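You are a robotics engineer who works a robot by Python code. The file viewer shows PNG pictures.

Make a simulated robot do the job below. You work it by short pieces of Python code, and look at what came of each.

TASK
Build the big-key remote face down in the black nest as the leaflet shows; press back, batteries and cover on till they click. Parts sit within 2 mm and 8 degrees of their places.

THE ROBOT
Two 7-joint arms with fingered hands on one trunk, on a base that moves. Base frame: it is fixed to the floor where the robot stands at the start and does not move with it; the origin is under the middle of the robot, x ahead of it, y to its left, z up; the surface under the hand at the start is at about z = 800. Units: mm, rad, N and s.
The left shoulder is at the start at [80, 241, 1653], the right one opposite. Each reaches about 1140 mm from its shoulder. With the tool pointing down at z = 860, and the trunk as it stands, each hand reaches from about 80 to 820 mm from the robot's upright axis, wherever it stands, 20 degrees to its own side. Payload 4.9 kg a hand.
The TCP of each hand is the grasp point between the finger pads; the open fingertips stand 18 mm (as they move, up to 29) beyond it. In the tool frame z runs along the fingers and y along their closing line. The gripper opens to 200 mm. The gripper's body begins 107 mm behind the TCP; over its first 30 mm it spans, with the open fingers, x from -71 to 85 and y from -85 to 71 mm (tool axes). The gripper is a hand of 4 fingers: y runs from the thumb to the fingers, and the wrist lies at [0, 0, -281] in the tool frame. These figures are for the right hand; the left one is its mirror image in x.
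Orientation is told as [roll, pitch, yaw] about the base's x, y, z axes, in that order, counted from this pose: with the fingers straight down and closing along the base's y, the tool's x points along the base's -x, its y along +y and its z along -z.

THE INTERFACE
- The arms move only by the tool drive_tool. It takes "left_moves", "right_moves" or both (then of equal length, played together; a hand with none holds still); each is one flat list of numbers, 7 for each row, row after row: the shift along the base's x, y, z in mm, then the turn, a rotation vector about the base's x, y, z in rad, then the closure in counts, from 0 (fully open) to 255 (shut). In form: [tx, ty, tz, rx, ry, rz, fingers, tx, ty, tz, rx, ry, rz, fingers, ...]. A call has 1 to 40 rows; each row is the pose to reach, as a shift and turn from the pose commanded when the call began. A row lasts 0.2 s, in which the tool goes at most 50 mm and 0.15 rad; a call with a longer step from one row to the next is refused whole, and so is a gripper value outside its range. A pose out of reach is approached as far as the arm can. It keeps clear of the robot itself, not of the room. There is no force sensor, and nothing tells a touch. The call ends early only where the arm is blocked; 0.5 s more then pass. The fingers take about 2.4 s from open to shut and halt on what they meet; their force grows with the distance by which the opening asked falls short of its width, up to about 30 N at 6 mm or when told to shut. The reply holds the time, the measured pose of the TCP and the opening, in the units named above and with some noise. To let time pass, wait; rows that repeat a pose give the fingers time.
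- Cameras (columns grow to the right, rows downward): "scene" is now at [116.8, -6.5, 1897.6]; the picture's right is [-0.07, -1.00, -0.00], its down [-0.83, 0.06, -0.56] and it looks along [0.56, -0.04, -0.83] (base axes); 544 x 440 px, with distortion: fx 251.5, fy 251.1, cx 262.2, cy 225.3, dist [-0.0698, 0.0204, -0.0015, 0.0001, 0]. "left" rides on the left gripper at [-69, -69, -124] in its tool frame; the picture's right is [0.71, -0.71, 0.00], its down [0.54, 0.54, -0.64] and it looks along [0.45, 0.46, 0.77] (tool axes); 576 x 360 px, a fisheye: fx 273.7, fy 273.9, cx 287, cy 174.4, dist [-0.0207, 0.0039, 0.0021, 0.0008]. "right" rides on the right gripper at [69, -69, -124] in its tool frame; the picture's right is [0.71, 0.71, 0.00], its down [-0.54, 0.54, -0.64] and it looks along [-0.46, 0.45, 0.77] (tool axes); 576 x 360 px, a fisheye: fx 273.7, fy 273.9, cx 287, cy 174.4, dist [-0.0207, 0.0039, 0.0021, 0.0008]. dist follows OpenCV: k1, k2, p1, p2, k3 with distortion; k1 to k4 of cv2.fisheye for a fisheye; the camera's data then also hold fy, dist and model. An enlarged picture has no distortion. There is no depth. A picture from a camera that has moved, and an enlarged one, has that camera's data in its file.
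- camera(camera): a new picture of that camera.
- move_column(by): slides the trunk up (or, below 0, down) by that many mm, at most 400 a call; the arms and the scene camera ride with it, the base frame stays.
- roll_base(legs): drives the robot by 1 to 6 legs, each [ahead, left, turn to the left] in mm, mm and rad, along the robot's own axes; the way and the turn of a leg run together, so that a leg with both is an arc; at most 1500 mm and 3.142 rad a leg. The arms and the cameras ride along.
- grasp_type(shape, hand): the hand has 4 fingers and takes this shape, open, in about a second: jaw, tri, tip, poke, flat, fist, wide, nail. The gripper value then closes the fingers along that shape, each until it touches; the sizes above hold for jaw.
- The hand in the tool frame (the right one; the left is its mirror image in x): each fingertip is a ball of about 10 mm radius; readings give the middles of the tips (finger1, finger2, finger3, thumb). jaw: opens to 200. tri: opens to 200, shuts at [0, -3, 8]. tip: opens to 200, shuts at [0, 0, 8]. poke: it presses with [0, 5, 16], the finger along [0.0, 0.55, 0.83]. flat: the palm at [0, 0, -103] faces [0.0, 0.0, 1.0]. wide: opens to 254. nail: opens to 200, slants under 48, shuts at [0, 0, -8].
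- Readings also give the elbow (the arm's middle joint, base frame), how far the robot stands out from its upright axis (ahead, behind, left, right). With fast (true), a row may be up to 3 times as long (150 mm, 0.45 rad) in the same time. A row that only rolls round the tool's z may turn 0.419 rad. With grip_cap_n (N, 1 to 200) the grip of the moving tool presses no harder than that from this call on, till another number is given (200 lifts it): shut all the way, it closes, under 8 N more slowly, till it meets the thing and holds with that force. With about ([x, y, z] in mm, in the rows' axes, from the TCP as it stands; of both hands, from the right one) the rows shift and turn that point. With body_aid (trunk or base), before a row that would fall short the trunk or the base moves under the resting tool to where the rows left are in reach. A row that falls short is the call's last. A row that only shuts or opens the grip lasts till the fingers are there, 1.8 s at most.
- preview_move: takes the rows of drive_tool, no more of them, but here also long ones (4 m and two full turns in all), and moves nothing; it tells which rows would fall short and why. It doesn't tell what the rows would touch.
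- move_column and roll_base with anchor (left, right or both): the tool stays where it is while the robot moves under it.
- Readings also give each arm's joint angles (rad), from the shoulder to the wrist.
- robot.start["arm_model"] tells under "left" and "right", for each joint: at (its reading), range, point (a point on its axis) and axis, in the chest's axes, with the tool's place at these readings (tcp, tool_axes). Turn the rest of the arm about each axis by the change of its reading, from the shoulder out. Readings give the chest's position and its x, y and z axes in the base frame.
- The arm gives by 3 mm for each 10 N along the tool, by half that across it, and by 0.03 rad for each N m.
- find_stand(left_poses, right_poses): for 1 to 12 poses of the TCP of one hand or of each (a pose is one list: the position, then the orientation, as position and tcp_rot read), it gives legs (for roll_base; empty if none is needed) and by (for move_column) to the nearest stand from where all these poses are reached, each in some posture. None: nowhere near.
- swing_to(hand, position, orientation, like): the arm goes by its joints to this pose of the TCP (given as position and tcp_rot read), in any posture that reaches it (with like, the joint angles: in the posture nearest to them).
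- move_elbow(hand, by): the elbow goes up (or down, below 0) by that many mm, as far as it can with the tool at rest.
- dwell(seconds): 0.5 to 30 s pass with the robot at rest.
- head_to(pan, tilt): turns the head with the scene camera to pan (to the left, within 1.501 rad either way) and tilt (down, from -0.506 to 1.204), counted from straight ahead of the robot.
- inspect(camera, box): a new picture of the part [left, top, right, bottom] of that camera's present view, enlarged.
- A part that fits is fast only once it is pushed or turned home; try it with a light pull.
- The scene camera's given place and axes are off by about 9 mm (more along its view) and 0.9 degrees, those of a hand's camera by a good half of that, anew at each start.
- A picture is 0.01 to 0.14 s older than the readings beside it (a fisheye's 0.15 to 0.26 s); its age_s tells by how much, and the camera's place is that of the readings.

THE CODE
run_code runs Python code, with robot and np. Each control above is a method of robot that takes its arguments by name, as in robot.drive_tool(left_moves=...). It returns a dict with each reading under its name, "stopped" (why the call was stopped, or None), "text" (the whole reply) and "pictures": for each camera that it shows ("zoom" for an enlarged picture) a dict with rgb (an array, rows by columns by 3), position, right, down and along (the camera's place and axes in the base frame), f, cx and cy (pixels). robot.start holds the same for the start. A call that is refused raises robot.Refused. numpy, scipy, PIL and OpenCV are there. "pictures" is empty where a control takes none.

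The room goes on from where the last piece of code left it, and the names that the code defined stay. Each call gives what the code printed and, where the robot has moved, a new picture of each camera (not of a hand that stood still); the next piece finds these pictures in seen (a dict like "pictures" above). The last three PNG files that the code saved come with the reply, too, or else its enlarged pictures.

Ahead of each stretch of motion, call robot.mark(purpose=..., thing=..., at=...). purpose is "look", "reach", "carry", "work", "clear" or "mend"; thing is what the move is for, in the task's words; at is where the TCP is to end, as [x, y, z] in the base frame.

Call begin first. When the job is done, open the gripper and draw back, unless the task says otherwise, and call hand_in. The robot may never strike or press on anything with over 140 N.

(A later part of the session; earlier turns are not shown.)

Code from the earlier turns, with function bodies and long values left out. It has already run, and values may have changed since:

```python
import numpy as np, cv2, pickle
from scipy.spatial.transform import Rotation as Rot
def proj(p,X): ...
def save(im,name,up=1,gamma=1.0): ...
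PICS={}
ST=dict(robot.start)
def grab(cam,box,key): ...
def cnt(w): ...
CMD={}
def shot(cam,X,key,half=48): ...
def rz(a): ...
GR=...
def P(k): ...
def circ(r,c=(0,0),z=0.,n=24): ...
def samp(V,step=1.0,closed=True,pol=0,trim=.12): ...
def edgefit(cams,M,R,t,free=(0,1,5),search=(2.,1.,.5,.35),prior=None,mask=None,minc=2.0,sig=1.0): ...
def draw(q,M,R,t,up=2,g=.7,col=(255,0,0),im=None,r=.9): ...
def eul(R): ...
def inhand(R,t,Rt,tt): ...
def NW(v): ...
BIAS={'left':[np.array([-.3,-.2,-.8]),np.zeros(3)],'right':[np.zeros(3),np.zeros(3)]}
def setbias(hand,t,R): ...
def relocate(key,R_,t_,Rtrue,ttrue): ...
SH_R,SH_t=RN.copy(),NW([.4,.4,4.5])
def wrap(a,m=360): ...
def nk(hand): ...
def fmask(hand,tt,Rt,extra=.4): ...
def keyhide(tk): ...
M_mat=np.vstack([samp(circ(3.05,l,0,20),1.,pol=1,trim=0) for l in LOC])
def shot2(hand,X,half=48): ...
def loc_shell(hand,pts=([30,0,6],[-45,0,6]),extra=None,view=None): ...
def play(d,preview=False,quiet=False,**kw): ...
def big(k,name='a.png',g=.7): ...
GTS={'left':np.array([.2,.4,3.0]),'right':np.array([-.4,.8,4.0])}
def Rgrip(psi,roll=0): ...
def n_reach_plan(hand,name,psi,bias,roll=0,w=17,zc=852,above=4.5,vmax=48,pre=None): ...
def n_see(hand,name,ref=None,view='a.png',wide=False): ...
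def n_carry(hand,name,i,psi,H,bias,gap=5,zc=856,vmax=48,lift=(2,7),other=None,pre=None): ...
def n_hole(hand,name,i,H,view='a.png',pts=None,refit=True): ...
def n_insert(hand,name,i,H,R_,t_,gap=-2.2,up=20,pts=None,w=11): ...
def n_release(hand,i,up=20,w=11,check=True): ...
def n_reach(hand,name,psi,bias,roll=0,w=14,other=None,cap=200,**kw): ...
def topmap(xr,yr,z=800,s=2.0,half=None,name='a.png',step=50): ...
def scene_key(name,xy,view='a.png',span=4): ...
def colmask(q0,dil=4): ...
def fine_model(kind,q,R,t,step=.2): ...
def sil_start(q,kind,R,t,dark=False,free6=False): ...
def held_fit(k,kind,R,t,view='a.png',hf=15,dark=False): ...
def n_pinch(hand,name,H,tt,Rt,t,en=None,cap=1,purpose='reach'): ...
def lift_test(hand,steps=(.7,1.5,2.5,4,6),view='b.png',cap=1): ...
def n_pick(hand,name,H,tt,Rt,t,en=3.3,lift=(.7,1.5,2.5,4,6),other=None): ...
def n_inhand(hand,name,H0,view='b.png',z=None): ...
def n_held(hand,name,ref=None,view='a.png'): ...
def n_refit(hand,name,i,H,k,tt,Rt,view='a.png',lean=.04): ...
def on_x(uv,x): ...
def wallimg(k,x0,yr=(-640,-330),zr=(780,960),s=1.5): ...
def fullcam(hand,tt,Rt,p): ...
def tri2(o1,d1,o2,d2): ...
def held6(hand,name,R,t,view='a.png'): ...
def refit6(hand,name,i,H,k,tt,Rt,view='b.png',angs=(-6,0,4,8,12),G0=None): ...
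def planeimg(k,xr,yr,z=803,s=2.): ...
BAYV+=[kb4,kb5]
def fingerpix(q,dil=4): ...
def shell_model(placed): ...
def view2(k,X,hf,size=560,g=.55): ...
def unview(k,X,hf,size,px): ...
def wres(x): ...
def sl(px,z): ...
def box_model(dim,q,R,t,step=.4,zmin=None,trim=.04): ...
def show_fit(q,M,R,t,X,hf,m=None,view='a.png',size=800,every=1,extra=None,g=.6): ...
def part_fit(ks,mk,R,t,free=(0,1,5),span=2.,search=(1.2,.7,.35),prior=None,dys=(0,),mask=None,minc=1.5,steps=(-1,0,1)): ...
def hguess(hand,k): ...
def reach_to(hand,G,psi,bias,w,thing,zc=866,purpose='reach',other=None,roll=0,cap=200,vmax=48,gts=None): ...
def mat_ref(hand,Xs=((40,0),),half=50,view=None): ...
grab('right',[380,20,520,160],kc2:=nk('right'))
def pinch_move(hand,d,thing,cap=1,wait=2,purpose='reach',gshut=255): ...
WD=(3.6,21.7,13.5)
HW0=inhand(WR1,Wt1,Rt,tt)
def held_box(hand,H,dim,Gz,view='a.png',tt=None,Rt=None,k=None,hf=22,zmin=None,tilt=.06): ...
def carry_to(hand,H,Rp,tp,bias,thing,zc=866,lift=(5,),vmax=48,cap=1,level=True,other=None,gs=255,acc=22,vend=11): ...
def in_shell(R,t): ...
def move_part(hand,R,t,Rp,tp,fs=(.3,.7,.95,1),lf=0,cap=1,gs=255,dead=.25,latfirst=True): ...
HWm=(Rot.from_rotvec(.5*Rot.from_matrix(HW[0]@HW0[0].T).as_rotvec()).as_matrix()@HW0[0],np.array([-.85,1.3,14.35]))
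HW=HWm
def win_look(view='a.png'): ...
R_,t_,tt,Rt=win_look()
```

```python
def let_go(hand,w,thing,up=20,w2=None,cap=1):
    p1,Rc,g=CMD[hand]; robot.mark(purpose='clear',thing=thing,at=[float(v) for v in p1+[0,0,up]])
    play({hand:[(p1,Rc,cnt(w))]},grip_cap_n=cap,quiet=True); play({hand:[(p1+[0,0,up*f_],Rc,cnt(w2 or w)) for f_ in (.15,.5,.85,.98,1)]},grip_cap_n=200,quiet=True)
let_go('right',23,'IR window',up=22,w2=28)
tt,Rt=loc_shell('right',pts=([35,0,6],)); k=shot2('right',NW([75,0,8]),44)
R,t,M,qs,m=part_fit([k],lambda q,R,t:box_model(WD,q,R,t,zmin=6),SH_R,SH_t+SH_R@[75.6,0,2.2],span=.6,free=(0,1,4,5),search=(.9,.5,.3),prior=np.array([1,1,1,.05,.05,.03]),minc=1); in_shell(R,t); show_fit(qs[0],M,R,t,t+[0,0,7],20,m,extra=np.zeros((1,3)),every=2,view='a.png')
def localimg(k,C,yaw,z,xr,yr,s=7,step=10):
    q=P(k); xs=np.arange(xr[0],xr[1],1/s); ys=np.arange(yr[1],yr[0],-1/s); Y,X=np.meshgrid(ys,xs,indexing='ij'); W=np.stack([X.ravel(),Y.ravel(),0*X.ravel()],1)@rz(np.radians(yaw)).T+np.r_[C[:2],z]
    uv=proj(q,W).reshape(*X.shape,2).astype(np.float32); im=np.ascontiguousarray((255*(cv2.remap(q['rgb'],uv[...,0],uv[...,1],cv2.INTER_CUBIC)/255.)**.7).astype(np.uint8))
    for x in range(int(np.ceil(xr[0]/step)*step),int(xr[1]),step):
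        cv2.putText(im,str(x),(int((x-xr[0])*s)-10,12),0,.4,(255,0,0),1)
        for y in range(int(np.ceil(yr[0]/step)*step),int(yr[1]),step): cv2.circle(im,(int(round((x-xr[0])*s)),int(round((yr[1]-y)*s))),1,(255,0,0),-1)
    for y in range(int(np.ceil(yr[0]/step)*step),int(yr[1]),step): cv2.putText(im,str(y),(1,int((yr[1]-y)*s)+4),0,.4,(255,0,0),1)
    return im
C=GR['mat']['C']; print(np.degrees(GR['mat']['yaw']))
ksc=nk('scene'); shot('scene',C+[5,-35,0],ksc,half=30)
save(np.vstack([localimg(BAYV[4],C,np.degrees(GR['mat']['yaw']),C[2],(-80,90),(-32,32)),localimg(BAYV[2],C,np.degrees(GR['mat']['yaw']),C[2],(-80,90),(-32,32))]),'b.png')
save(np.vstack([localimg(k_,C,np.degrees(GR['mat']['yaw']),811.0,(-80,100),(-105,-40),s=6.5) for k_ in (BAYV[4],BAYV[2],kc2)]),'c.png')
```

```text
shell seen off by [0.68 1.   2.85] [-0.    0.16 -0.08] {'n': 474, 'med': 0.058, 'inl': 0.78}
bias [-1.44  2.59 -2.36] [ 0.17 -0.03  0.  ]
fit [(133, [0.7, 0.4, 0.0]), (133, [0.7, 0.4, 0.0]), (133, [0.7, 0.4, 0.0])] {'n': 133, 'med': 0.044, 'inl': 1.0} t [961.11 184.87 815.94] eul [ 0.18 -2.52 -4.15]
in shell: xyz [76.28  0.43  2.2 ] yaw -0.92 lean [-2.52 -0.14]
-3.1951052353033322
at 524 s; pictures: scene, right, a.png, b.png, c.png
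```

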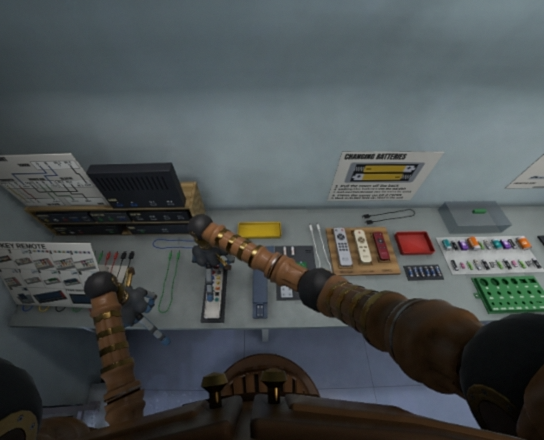

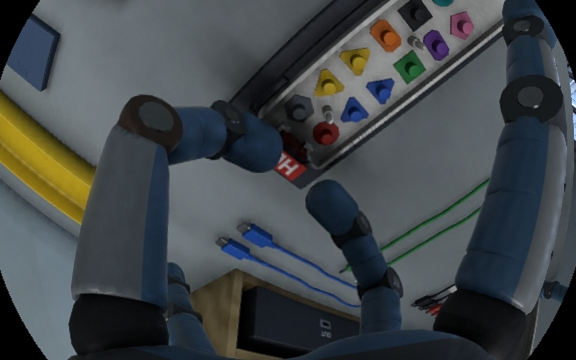

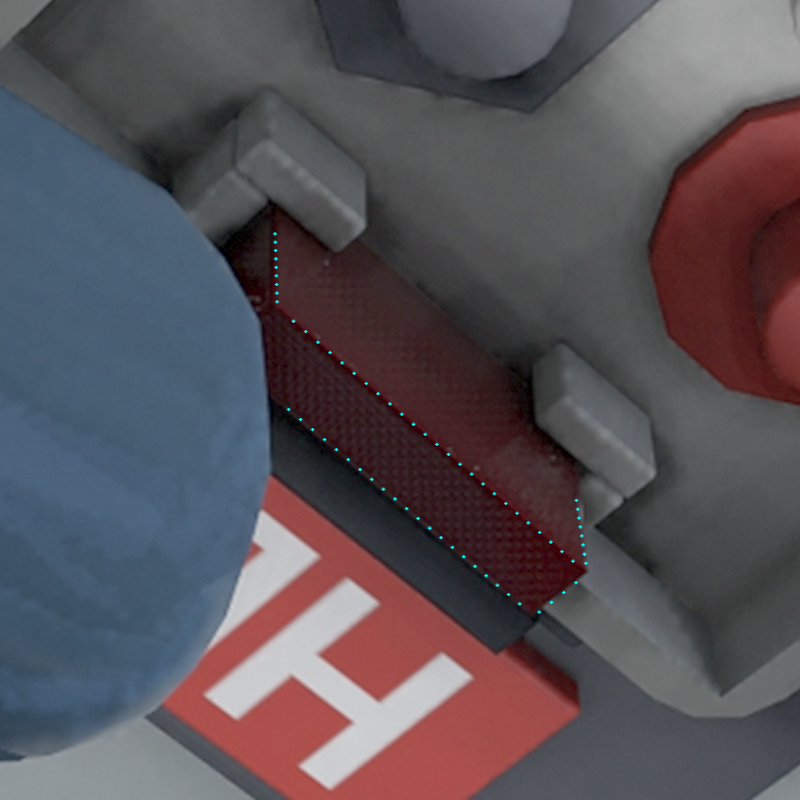

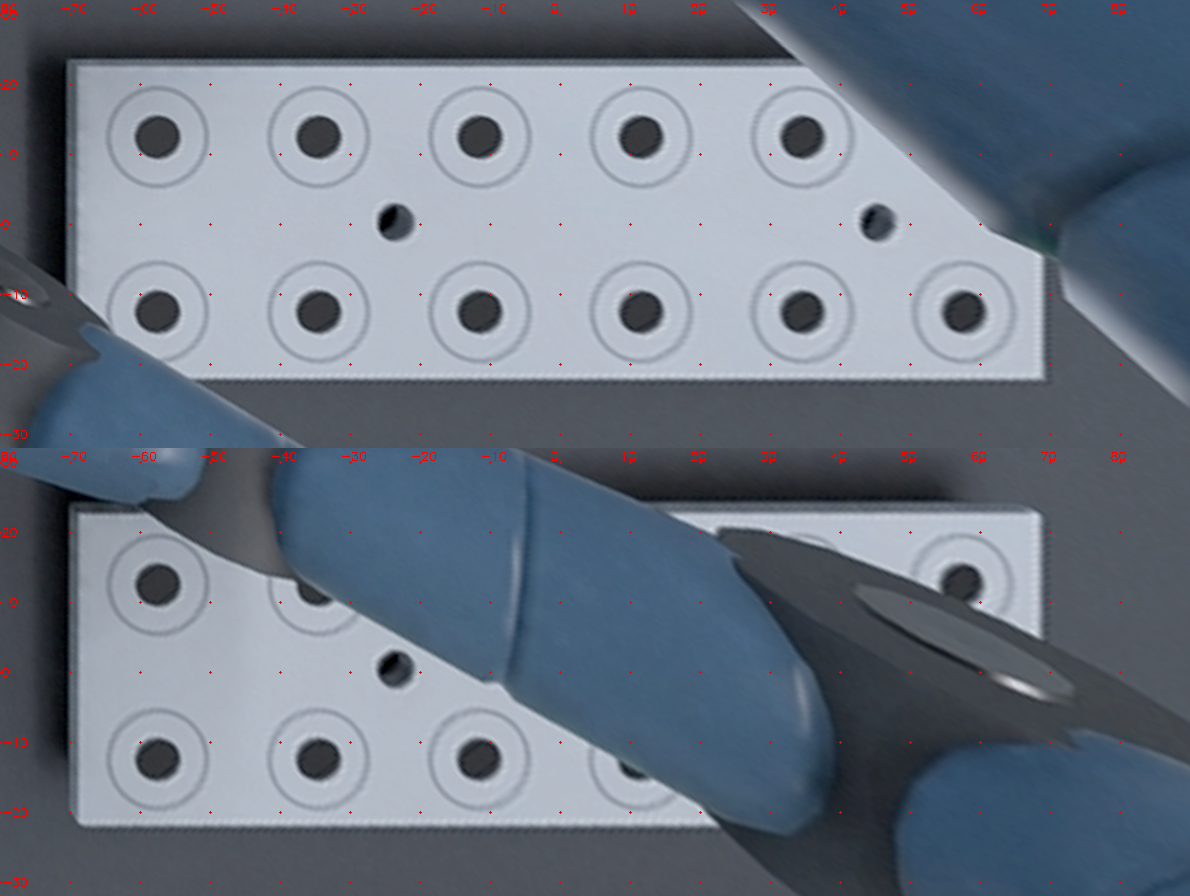

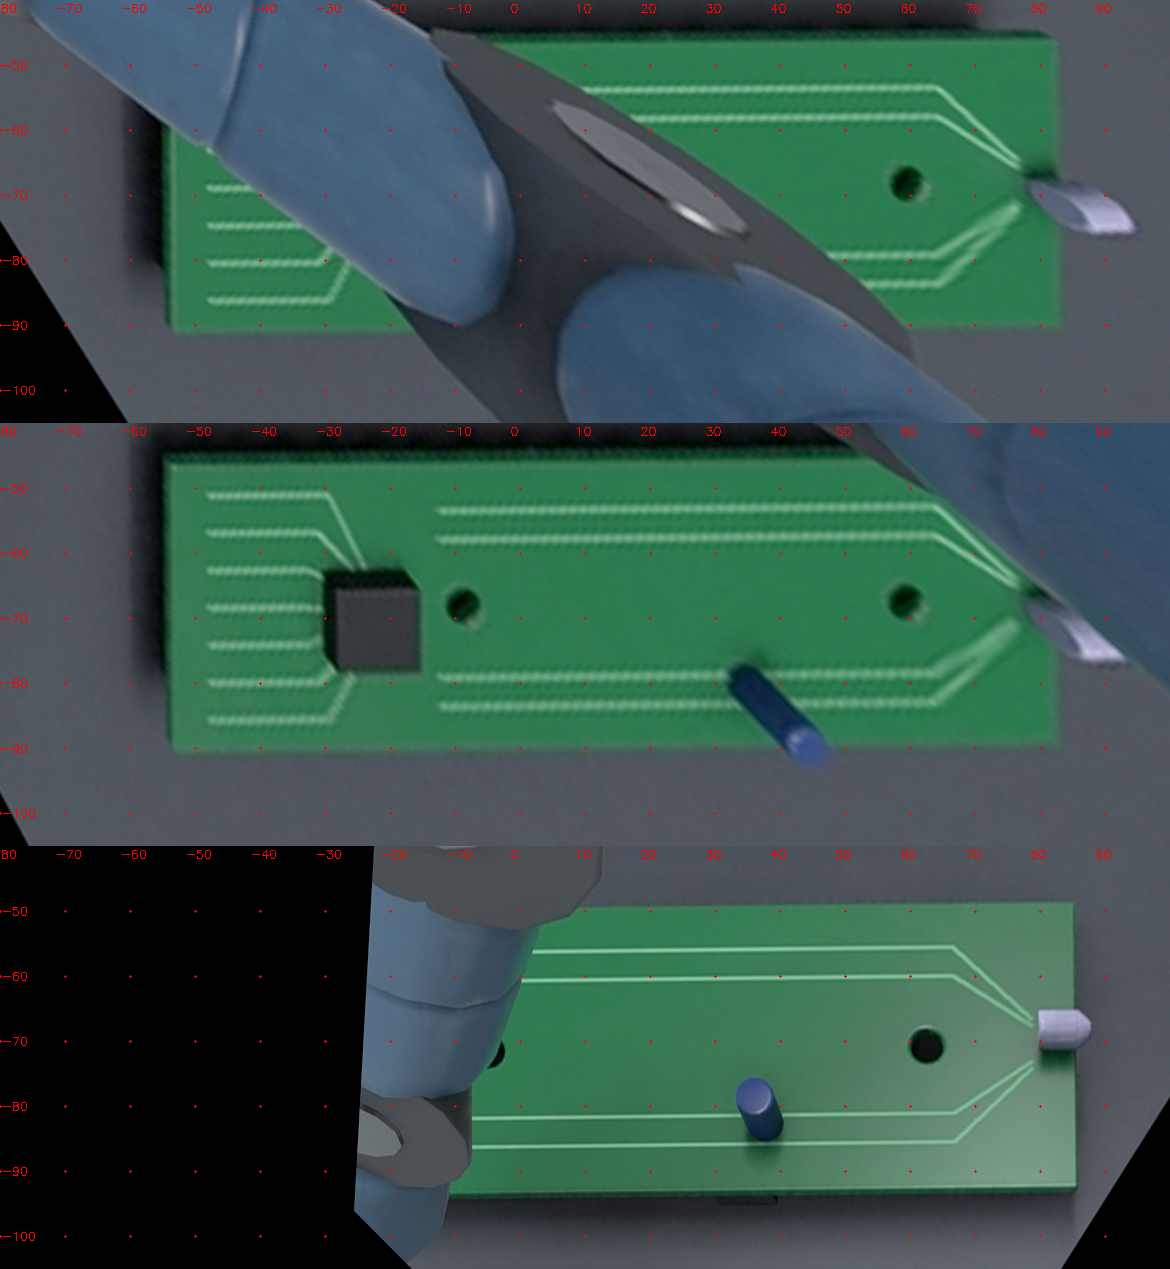

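```python
MD=(138.,45.,1.6); MATt=np.r_[C[:2],808.5]; MATR=rz(GR['mat']['yaw'])
def holes_model(z,r=2.65,xs=(46,-23),step=.5): return np.vstack([samp(circ(r,z=z)+[x,0,0],step,trim=0) for x in xs])
def mat_model(q,R,t):
    D=M_mat.copy(); D[:,2]+=2.0; B=box_model(MD,q,R,t,step=1.5); return np.vstack([D,B])
reach_to('right',MATt+[0,0,1.6+7],1.3,(-1.5,3.3,-1),47,'mat',zc=866)
def plate_look(hand,mk,R,t,xs=(-45,0,50),half=62,free=(0,1,2,5),view='a.png',ref=True,span=2.,prior=np.array([3,3,3,.002,.002,.02]),steps=(-1,0,1),extra=1.):
    ks=[shot2(hand,t+R@[x,0,0],half) for x in xs]; tt,Rt=hguess(hand,ks[0]); qs=[P(k_) for k_ in ks]; fm_=fmask(hand,tt,Rt,extra); res=[]; M=mk(qs[0],R,t)
    for ox in steps:
        for oy in steps:
            try:
                R1,t1,i=edgefit(qs,M,R,t+[ox*span,oy*span,0],free=(0,1,5),search=(2,1),mask=fm_,minc=3,prior=np.array([5,5,3,.002,.002,.05])); R1,t1,i=edgefit(qs,M,R1,t1,free=free,search=(1,.6,.35),prior=prior,mask=fm_,minc=3); res.append((i['n']*i['inl'],R1,t1,i))
            except Exception: pass
    res.sort(key=lambda x:-x[0]); _,R1,t1,i=res[0]; print('plate off by',t1-t,eul(R1@R.T),i)
    if view: save(np.hstack([draw(q_,M,R1,t1,up=.8,r=.7) for q_ in qs]),view)
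    if ref: tt,Rt=relocate(ks[0],R1,t1,R,t); setbias(hand,tt,Rt); return R,t,tt,Rt
    return R1,t1,tt,Rt
R_,t_,tt,Rt=plate_look('right',mat_model,MATR,MATt); print('G in mat frame',MATR.T@(tt+Rt@GTS['right']-MATt))
```

```text
right t 526.8 pos [ 886.  -108.1  821.9] err [-1.84  0.12 -0.2 ] rpy [-0.06  0.06  1.2 ] rerr [-0.06  0.06 -0.1 ] w 46.7 q [0.496, -0.077, -0.714, 1.698, -0.051, -1.639, -1.374] chestz 1563.2
  tips [[146.4, 0.5, -13.0], [-0.4, 33.4, -8.6], [-146.0, -0.1, -12.6], [-0.5, -32.9, -6.9]]
12 rows
plate off by [-0.13  1.86 -0.98] [0.   0.   0.07] {'n': 704, 'med': 0.044, 'inl': 0.84}
bias [-2.06  1.02  0.07] [-0.04  0.03 -0.23]
G in mat frame [-0.43 -2.31  9.66]
at 527 s; pictures: scene, right, a.png
```

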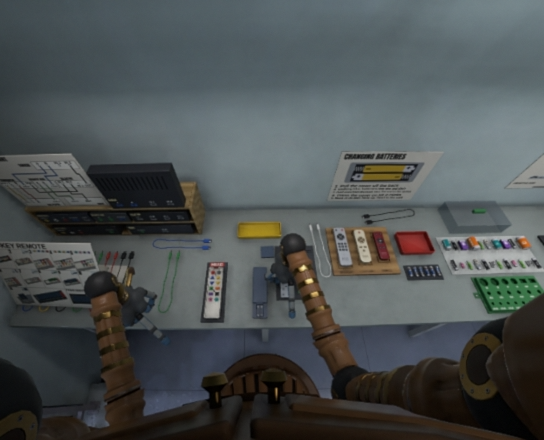

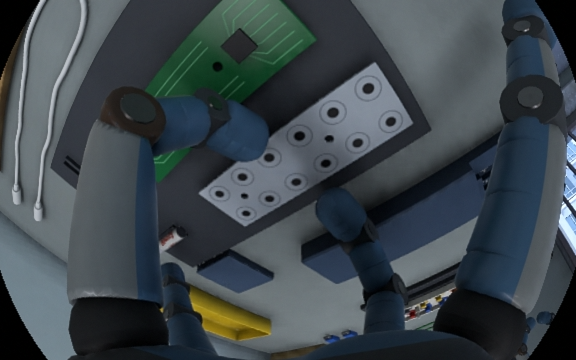

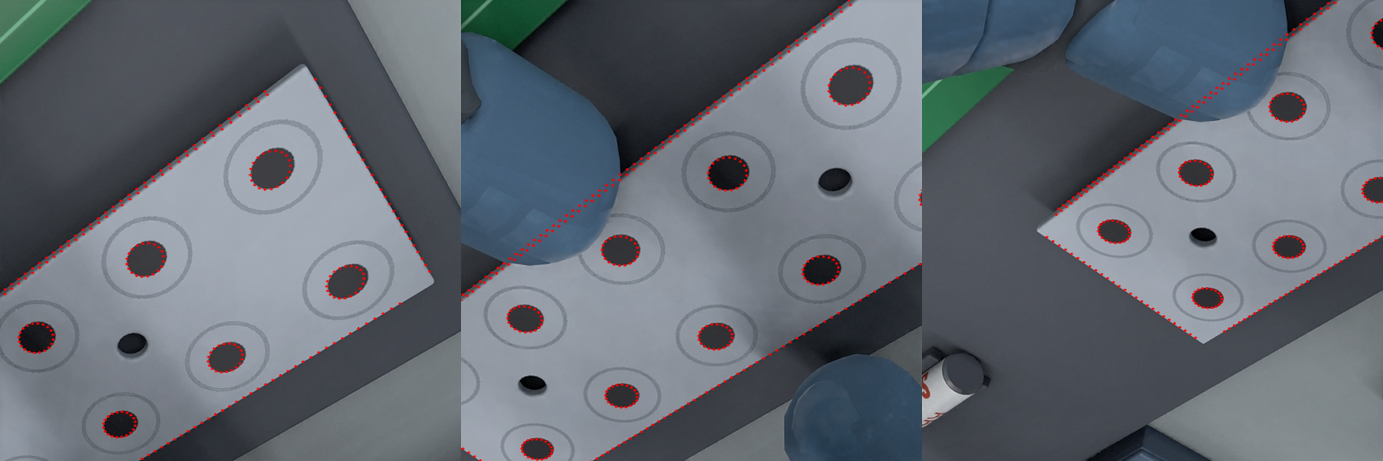

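```python
d=MATR@np.array([0.43,2.31,-10.45]); pinch_move('right',d,'mat',cap=2)
R_,t_,tt,Rt=plate_look('right',mat_model,MATR,MATt,free=range(6),ref=False,prior=np.array([3,3,3,.02,.02,.08]),xs=(-45,50)); print('G in mat frame',R_.T@(tt+Rt@GTS['right']-t_))
grab('right',[240,120,370,250],k:=nk('right')); big(k,'b.png')
```

```text
right t 528.6 pos [ 886.7 -105.6  811.3] err [-1.7   0.33 -0.35] rpy [-0.06  0.06  1.2 ] rerr [-0.06  0.06 -0.1 ] w 36.2 q [0.49, -0.072, -0.717, 1.67, -0.047, -1.614, -1.365] chestz 1563.2
  tips [[138.8, -0.2, -8.0], [-0.3, 29.1, -5.8], [-139.2, 0.5, -7.3], [-0.7, -29.1, -7.3]]
plate off by [-0.24 -0.33 -0.25] [ 0.52 -0.13  0.94] {'n': 423, 'med': 0.044, 'inl': 0.85}
G in mat frame [-0.19  0.18 -0.8 ]
at 529 s; pictures: scene, right, a.png, b.png
```

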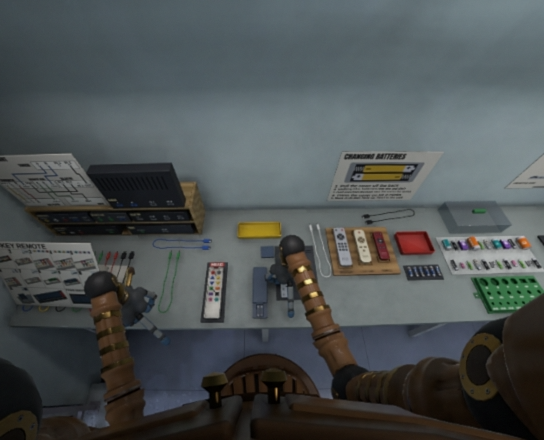

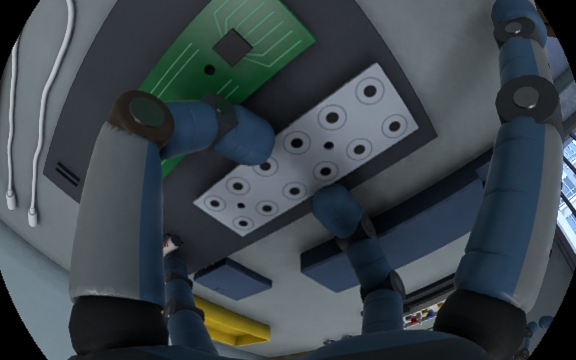

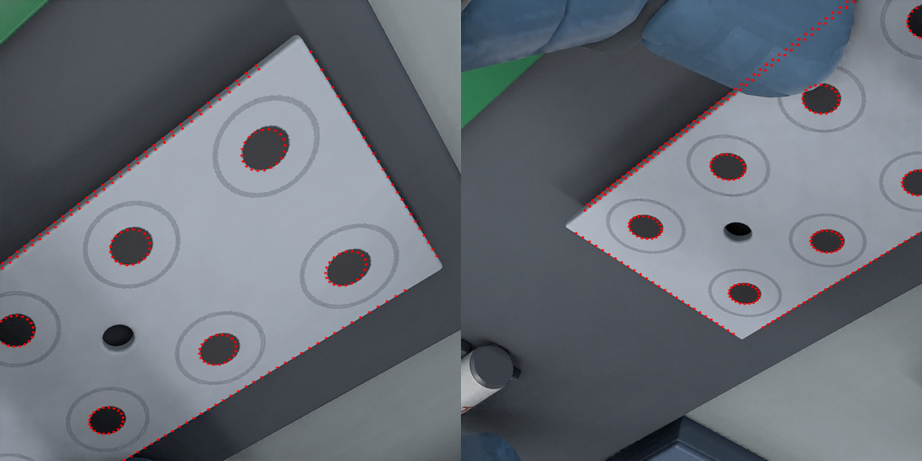

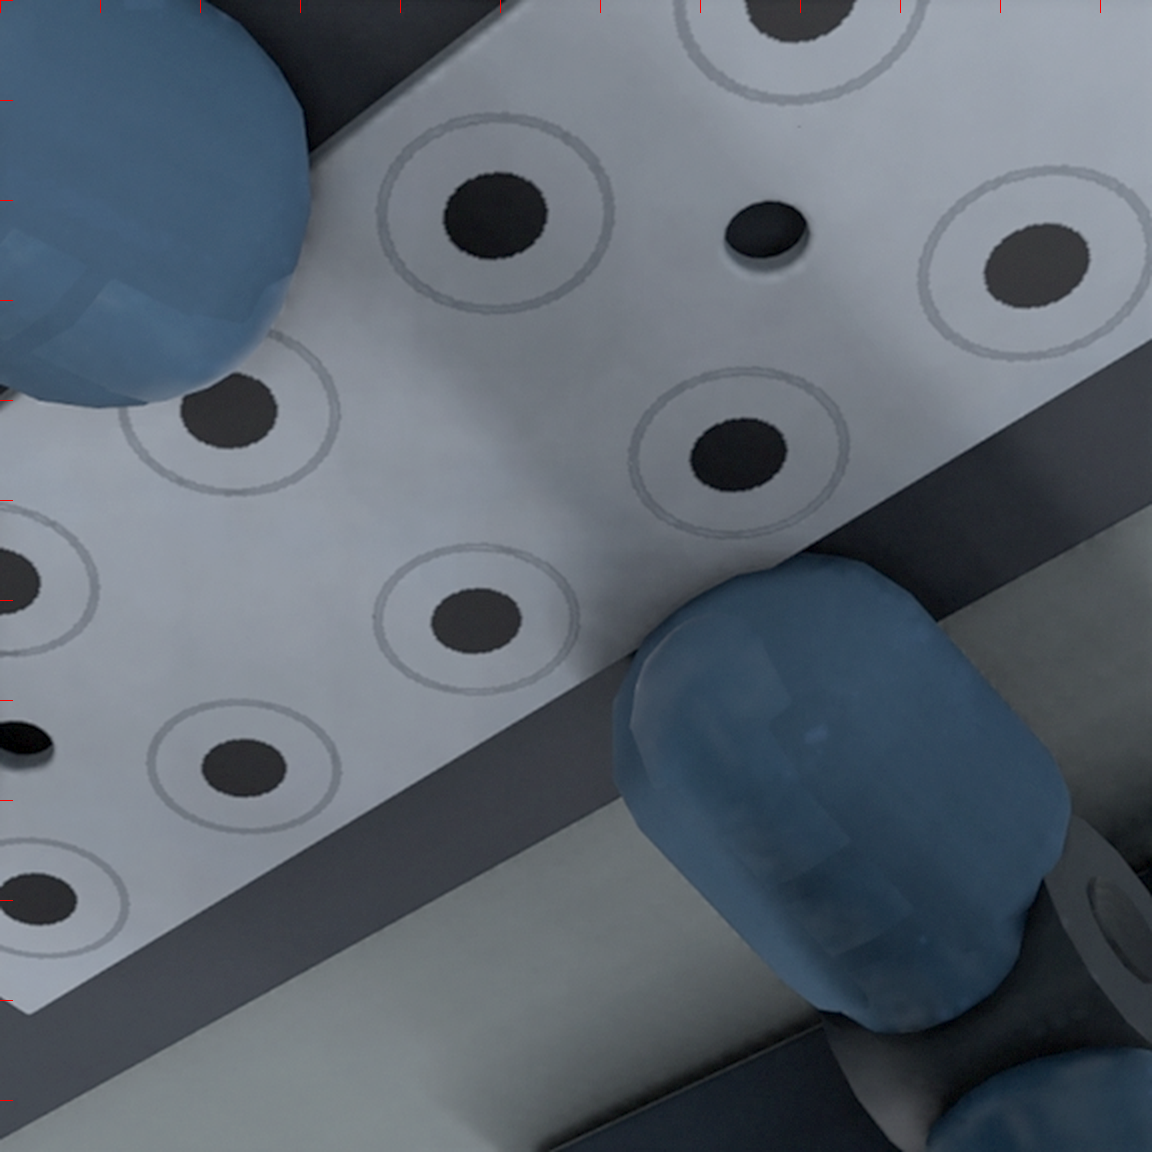

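```python
HM0=inhand(R_,t_,Rt,tt)
p0,Rc,g=CMD['right']; robot.mark(purpose='carry',thing='mat',at=[float(v) for v in p0+[0,0,12]])
play({'right':[(p0+[0,0,z_],Rc,255) for z_ in (.7,1.5,2.6,4.5,8,12)]},grip_cap_n=2)
def held_plate(hand,mk,H,xs=(-45,50),view='a.png',half=62,pose_=None):
    R,t=CMD[hand][1]@H[0],CMD[hand][0]+BIAS[hand][0]+CMD[hand][1]@H[1]
    ks=[shot2(hand,t+R@[x,0,0],half) for x in xs]; tt,Rt=pose_ or hguess(hand,ks[0]); R,t=Rt@H[0],tt+Rt@H[1]; qs=[P(k_) for k_ in ks]; fm_=fmask(hand,tt,Rt,1); res=[]; M=mk(qs[0],R,t)
    for a in (0,-2,2,-5,5):
        for dy in (0,-1.5,1.5):
            try:
                R1=R@Rot.from_rotvec(np.radians([0,a,dy])).as_matrix(); R1,t1,i=edgefit(qs,M,R1,t,free=range(6),search=(2,1),mask=fm_,minc=3,prior=np.array([1.5,1.5,1,.02,.04,.04])); R1,t1,i=edgefit(qs,M,R1,t1,free=range(6),search=(.8,.5,.3),prior=np.array([3,3,3,.05,.05,.05]),mask=fm_,minc=3); res.append((i['n']*i['inl'],R1,t1,i))
            except Exception: pass
        if a==0 and res and max(r_[3]['inl'] for r_ in res)>.82: break
    res.sort(key=lambda x:-x[0]); _,R1,t1,i=res[0]; H1=inhand(R1,t1,Rt,tt); print('held',i,'in tool',H1[1],'change',H1[1]-H[1],eul(R1@R.T),'world eul',eul(R1))
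    if view: save(np.hstack([draw(q_,M,R1,t1,up=.9,r=.7) for q_ in qs]),view)
    return H1,R1,t1
HM,R_,t_=held_plate('right',mat_model,HM0)
```

```text
right t 530.3 pos [ 888.1 -105.3  824.8] err [-0.3   0.63  1.15] rpy [-0.06  0.06  1.2 ] rerr [-0.06  0.06 -0.1 ] w 24.1 q [0.487, -0.072, -0.716, 1.702, -0.047, -1.646, -1.363] chestz 1563.2
  tips [[145.0, -0.9, -12.5], [-0.6, 22.3, -6.5], [-146.2, -0.7, -13.6], [0.8, -21.7, -8.4]]
held {'n': 128, 'med': 0.025, 'inl': 0.87} in tool [-0.71  0.64  2.86] change [-0.23 -0.67 -0.34] [6.   1.59 0.54] world eul [ 6.46  1.68 -1.73]
at 531 s; pictures: scene, right, a.png
```

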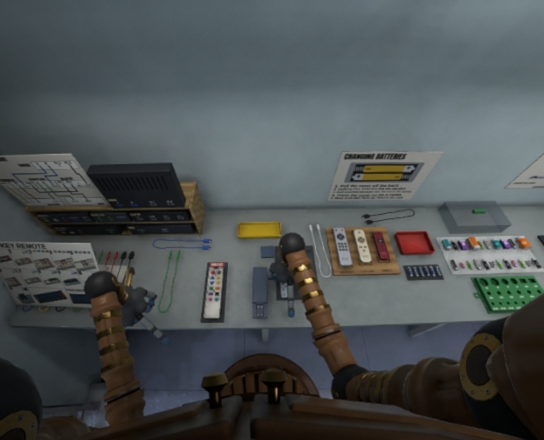

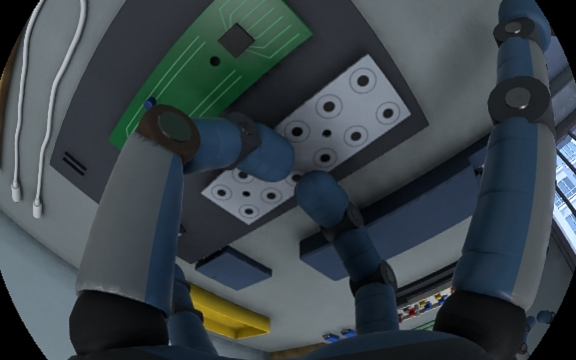

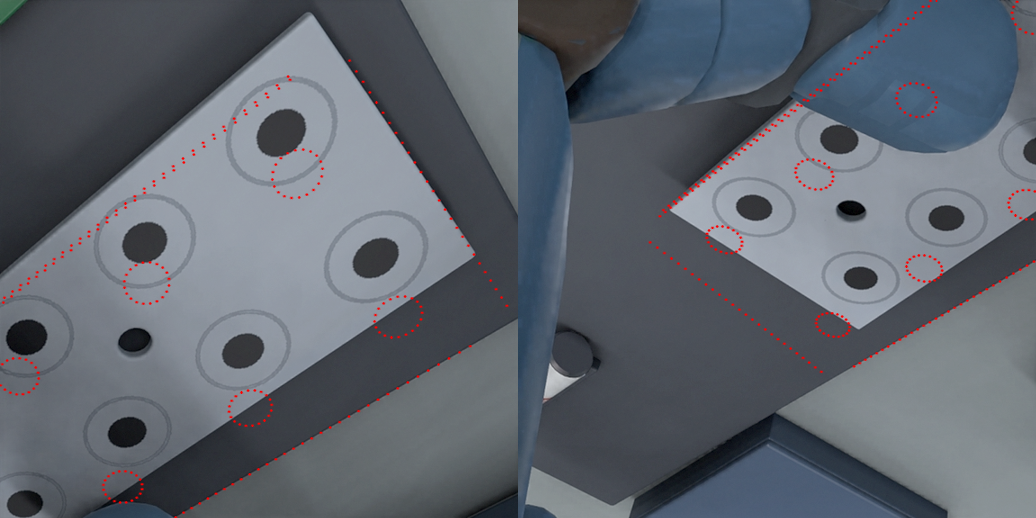

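```python
p0,Rc,g=CMD['right']; robot.mark(purpose='mend',thing='mat',at=[float(v) for v in p0+[0,0,-11]])
play({'right':[(p0,Rc,cnt(47))]},grip_cap_n=200,quiet=True)
R1,t1,tt,Rt=plate_look('right',mat_model,MATR@rz(np.radians(1)),MATt,ref=False,view=None); MATR=R1.copy(); dz=t1[2]-808.5; Gm=R1.T@(tt+Rt@GTS['right']-t1); print('G in mat frame',Gm); MATt=t1-[0,0,dz]
d=R1@(np.array([0,0,0.1])-Gm); lat=np.r_[d[:2],0]*(np.abs(d)>.5)
play({'right':[(p0+lat+[0,0,d[2]*f_],Rc,cnt(47)) for f_ in (.45,.9,1)]},quiet=True)
R1,t1,tt,Rt=plate_look('right',mat_model,MATR,MATt,ref=False); Gm=R1.T@(tt+Rt@GTS['right']-t1); print('G in mat frame',Gm,ST['right_fingertips'])
```

```text
plate off by [-0.52  1.16 -0.12] [0.   0.   1.82] {'n': 683, 'med': 0.041, 'inl': 0.83}
G in mat frame [ 0.31 -0.67 11.48]
plate off by [ 0.64 -0.46 -1.27] [ 0.    0.   -0.01] {'n': 682, 'med': 0.043, 'inl': 0.83}
G in mat frame [0.11 0.28 1.  ] [[145.0, -0.9, -12.5], [0.2, 32.8, -7.6], [-146.2, -0.7, -13.6], [0.5, -32.8, -8.0]]
at 533 s; pictures: scene, right, a.png
```

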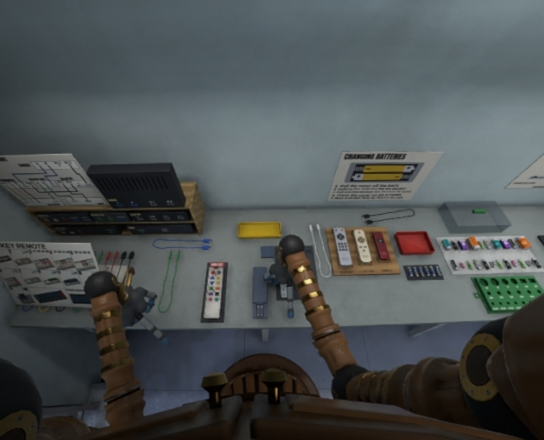

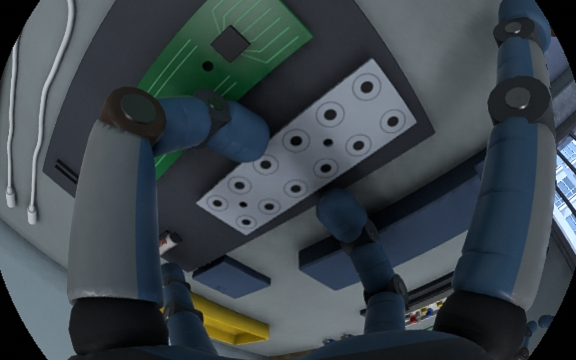

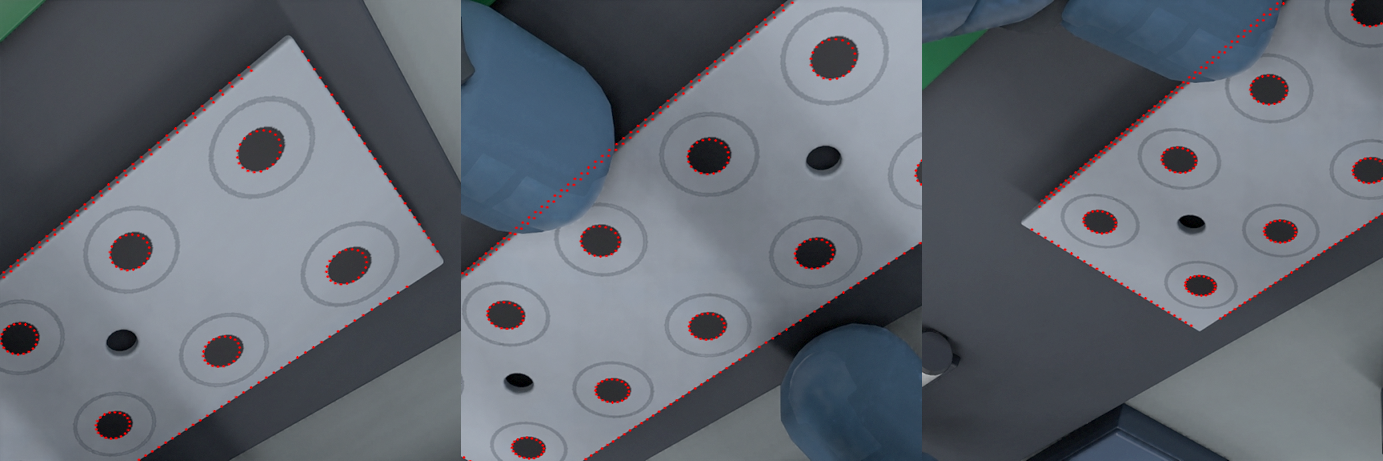

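```python
p0,Rc,g=CMD['right']; tg=p0+[0,0,-1.1]
play({'right':[(tg,Rc,g),(tg,Rc,g),(tg,Rc,255),(tg,Rc,255),(tg,Rc,255)]},grip_cap_n=2)
R_,t_,tt,Rt=plate_look('right',mat_model,MATR,MATt,free=range(6),ref=False,prior=np.array([3,3,3,.02,.02,.08]),xs=(-45,50),view=None); print('G in mat frame',R_.T@(tt+Rt@GTS['right']-t_)); HM0=inhand(R_,t_,Rt,tt)
k0=k; grab('right',[240,120,370,250],k:=nk('right')); save(np.hstack([(255*(PICS[k_]['rgb']/255.)**.6).astype(np.uint8) for k_ in (k0,k)]),'b.png')
```

```text
right t 534.4 pos [ 888.  -104.8  811.7] err [-0.4   0.46  0.53] rpy [-0.06  0.06  1.2 ] rerr [-0.06  0.06 -0.1 ] w 36.6 q [0.483, -0.07, -0.714, 1.669, -0.045, -1.614, -1.361] chestz 1563.2
  tips [[139.9, 0.4, -9.2], [1.2, 28.3, -6.6], [-138.1, 0.0, -7.4], [0.1, -27.7, -6.6]]
plate off by [ 0.2  -0.12 -0.29] [-0.09 -0.28  1.08] {'n': 428, 'med': 0.036, 'inl': 0.86}
G in mat frame [ 0.38 -0.35 -0.96]
at 534 s; pictures: scene, right, b.png
```

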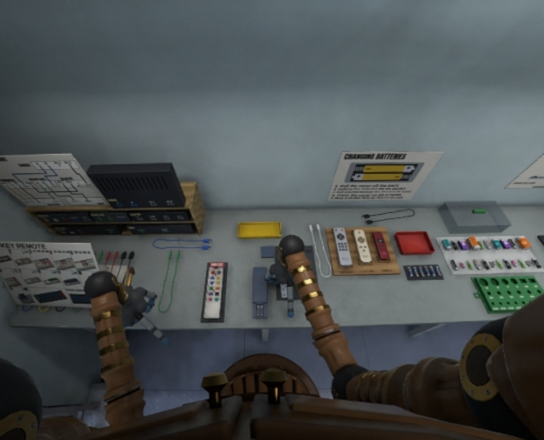

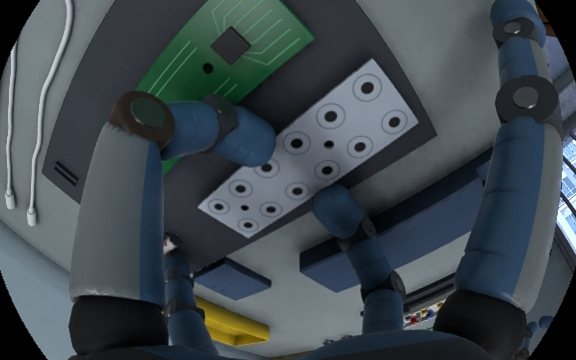

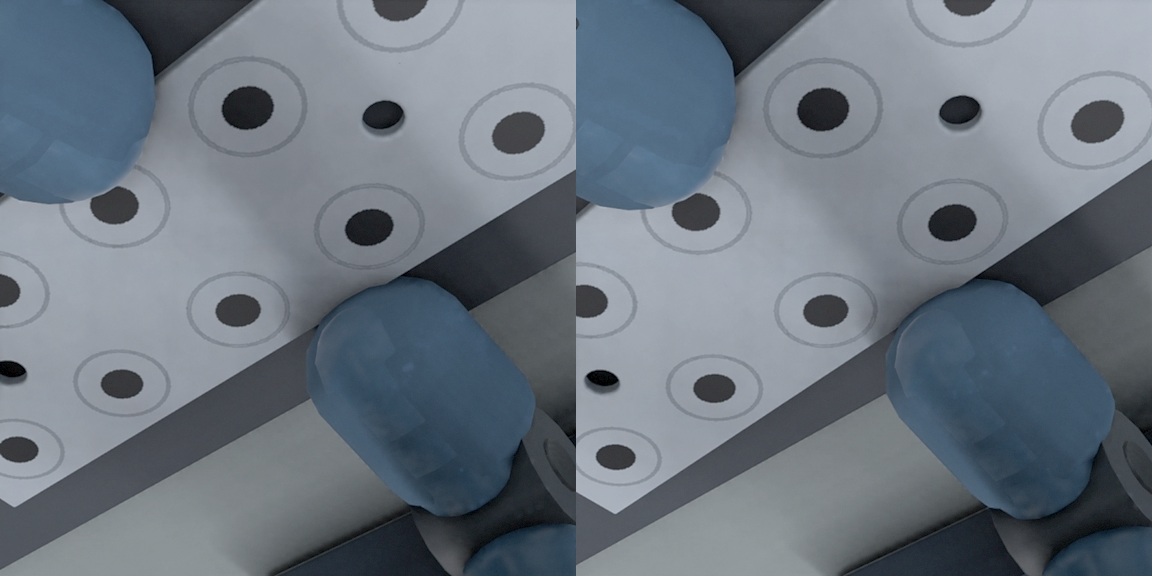

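```python
p0,Rc,g=CMD['right']; robot.mark(purpose='carry',thing='mat',at=[float(v) for v in p0+[0,0,2.6]])
play({'right':[(p0+[0,0,z_],Rc,255) for z_ in (.3,.6,.9,1.3,1.7,2.1,2.6)]},grip_cap_n=2)
HM,R_,t_=held_plate('right',mat_model,HM0,view=None)
k0=k; grab('right',[240,120,370,250],k:=nk('right')); save(np.hstack([(255*(PICS[k_]['rgb']/255.)**.6).astype(np.uint8) for k_ in (k0,k)]),'b.png')
```

```text
right t 535.9 pos [ 888.3 -105.   812.9] err [-0.1   0.26 -0.87] rpy [-0.06  0.06  1.2 ] rerr [-0.06  0.06 -0.1 ] w 36.6 q [0.483, -0.07, -0.714, 1.676, -0.045, -1.62, -1.361] chestz 1563.2
  tips [[137.4, -0.1, -5.7], [1.2, 28.3, -6.6], [-138.1, 0.0, -7.4], [0.1, -27.7, -6.6]]
held {'n': 428, 'med': 0.036, 'inl': 0.87} in tool [0.08 1.8  3.  ] change [-0.   -0.05 -0.04] [-0.08  0.08  0.  ] world eul [-0.16 -0.17  0.73]
at 536 s; pictures: scene, b.png
```

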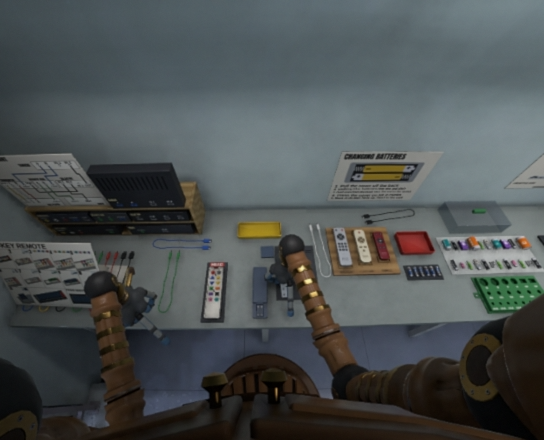

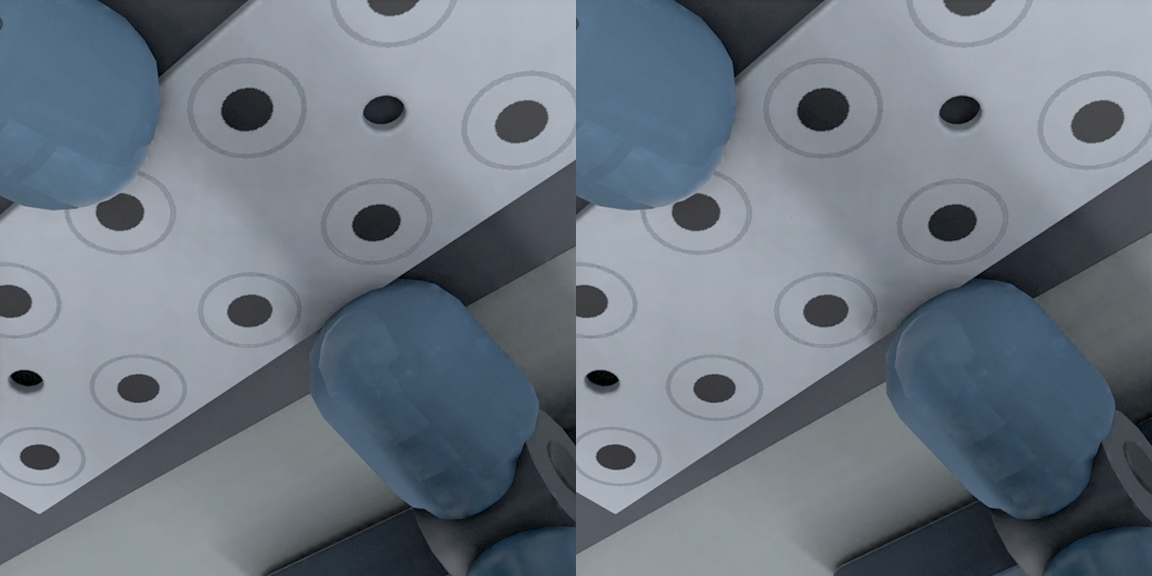

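```python
def plate_mask(R,t,dim,mg=1.):
    def m(q,X):
        o=R.T@(q['position']-t); Xl=(X-t)@R; ok=np.ones(len(X),bool)
        for z in (0,dim[2]):
            c=o+(Xl-o)*((z-o[2])/(Xl[:,2]-o[2]))[:,None]; ok&=~((np.abs(c[:,0])<dim[0]/2+mg)&(np.abs(c[:,1])<dim[1]/2+mg)&(Xl[:,2]<z))
        return ok
    return m
def plate_over(hand,mk,H,dim,view='a.png',pts=([-95,0,6],[-30,0,6],[50,0,6]),refit=True):
    R,t=CMD[hand][1]@H[0],CMD[hand][0]+BIAS[hand][0]+CMD[hand][1]@H[1]
    tt,Rt=loc_shell(hand,pts=pts,extra=plate_mask(R,t,dim,2.5),view='c.png')
    if refit: H,R,t=held_plate(hand,mk,H,view=None,pose_=(tt,Rt))
    else: R,t=Rt@H[0],tt+Rt@H[1]
    Rl,tl=in_shell(R,t); ims=[]
    for x in (-23,46):
        print('hole',x,'vs pin',np.round(tl+Rl@[x,0,0]-[x,0,0],2)); X=t+R@[x,0,0]; k=shot2(hand,X,30); q=P(k)
        pin=np.vstack([samp(circ(2,z=17.5)+[x,0,0],.5,trim=0)[:,:3],samp(circ(.9,z=19.5)+[x,0,0],.5,trim=0)[:,:3]])
        ims.append(show_fit(q,holes_model(dim[2],xs=(x,)),R,t,X,11,None,view=None,size=560,extra=SH_t+pin@SH_R.T))
    save(np.hstack(ims),view); return H,R,t,tt,Rt
carry_to('right',HM,SH_R,SH_t+SH_R@[0,0,25],(-1,2.6,-.3),'mat',zc=856,lift=(2,7,15),cap=2,vmax=42,acc=16)
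HM,R_,t_,tt,Rt=plate_over('right',mat_model,HM,MD)
```

```text
to [885.92 184.34 842.04] [ 0.    0.   -2.79]
right t 539.2 pos [883.9 186.4 842.4] err [-2.02  2.06  0.36] rpy [-0.06  0.17 -2.64] rerr [-0.05  0.17  0.16] w 37.0 q [-0.127, 0.408, -0.955, 1.33, 0.33, -1.574, -0.483] chestz 1563.1
  tips [[137.4, -0.1, -5.7], [0.1, 29.2, -7.7], [-136.5, 0.0, -5.3], [-0.8, -28.8, -6.4]]
15 rows
shell seen off by [-0.68  1.26 -0.94] [ 0.    0.04 -0.  ] {'n': 202, 'med': 0.024, 'inl': 0.9}
bias [-1.3   2.06  0.92] [-0.07  0.07  0.16]
held {'n': 412, 'med': 0.042, 'inl': 0.86} in tool [-0.33  1.6   3.  ] change [-0.41 -0.2  -0.01] [ 0.49 -0.06 -0.25] world eul [ 0.27 -0.11 -3.33]
in shell: xyz [ 0.13 -0.77 26.22] yaw -0.09 lean [-0.11 -0.26]
hole -23 vs pin [ 0.13 -0.73 26.17]
hole 46 vs pin [ 0.13 -0.84 26.31]
at 539 s; pictures: scene, right, a.png
```

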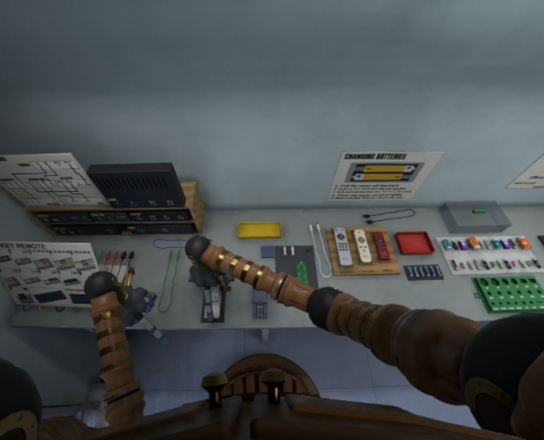

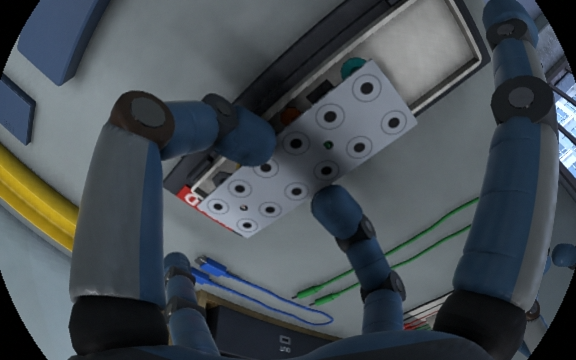

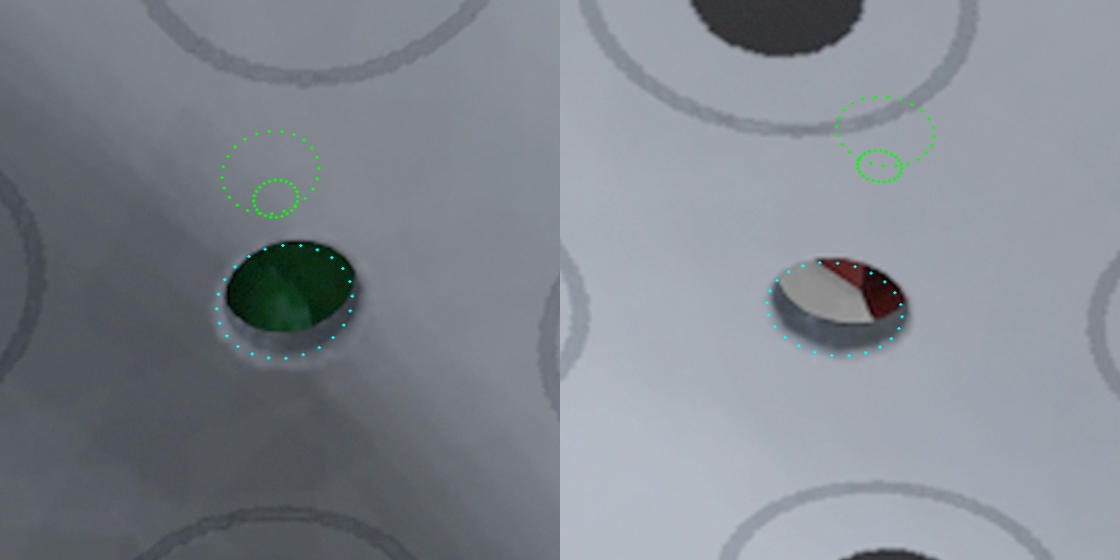

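```python
move_part('right',R_,t_,SH_R,SH_t+SH_R@[0,-.15,17.0],fs=(.2,.5,.75,.92,1,1),cap=2)
HM,R_,t_,tt,Rt=plate_over('right',mat_model,HM,MD)
```

```text
move [-0.    0.62 -9.22] [0.   0.   0.09]
shell seen off by [-0.86  0.47  0.66] [-0.    0.    0.02] {'n': 162, 'med': 0.022, 'inl': 0.96}
bias [-0.52  2.48  0.19] [-0.03  0.12  0.08]
held {'n': 409, 'med': 0.04, 'inl': 0.87} in tool [-0.32  1.61  2.98] change [ 0.01  0.02 -0.01] [ 0.03 -0.04  0.  ] world eul [ 0.33 -0.1  -3.31]
in shell: xyz [ 0.85  0.34 16.29] yaw -0.07 lean [-0.1  -0.33]
hole -23 vs pin [ 0.85  0.37 16.25]
hole 46 vs pin [ 0.85  0.28 16.37]
at 541 s; pictures: scene, right, a.png
```

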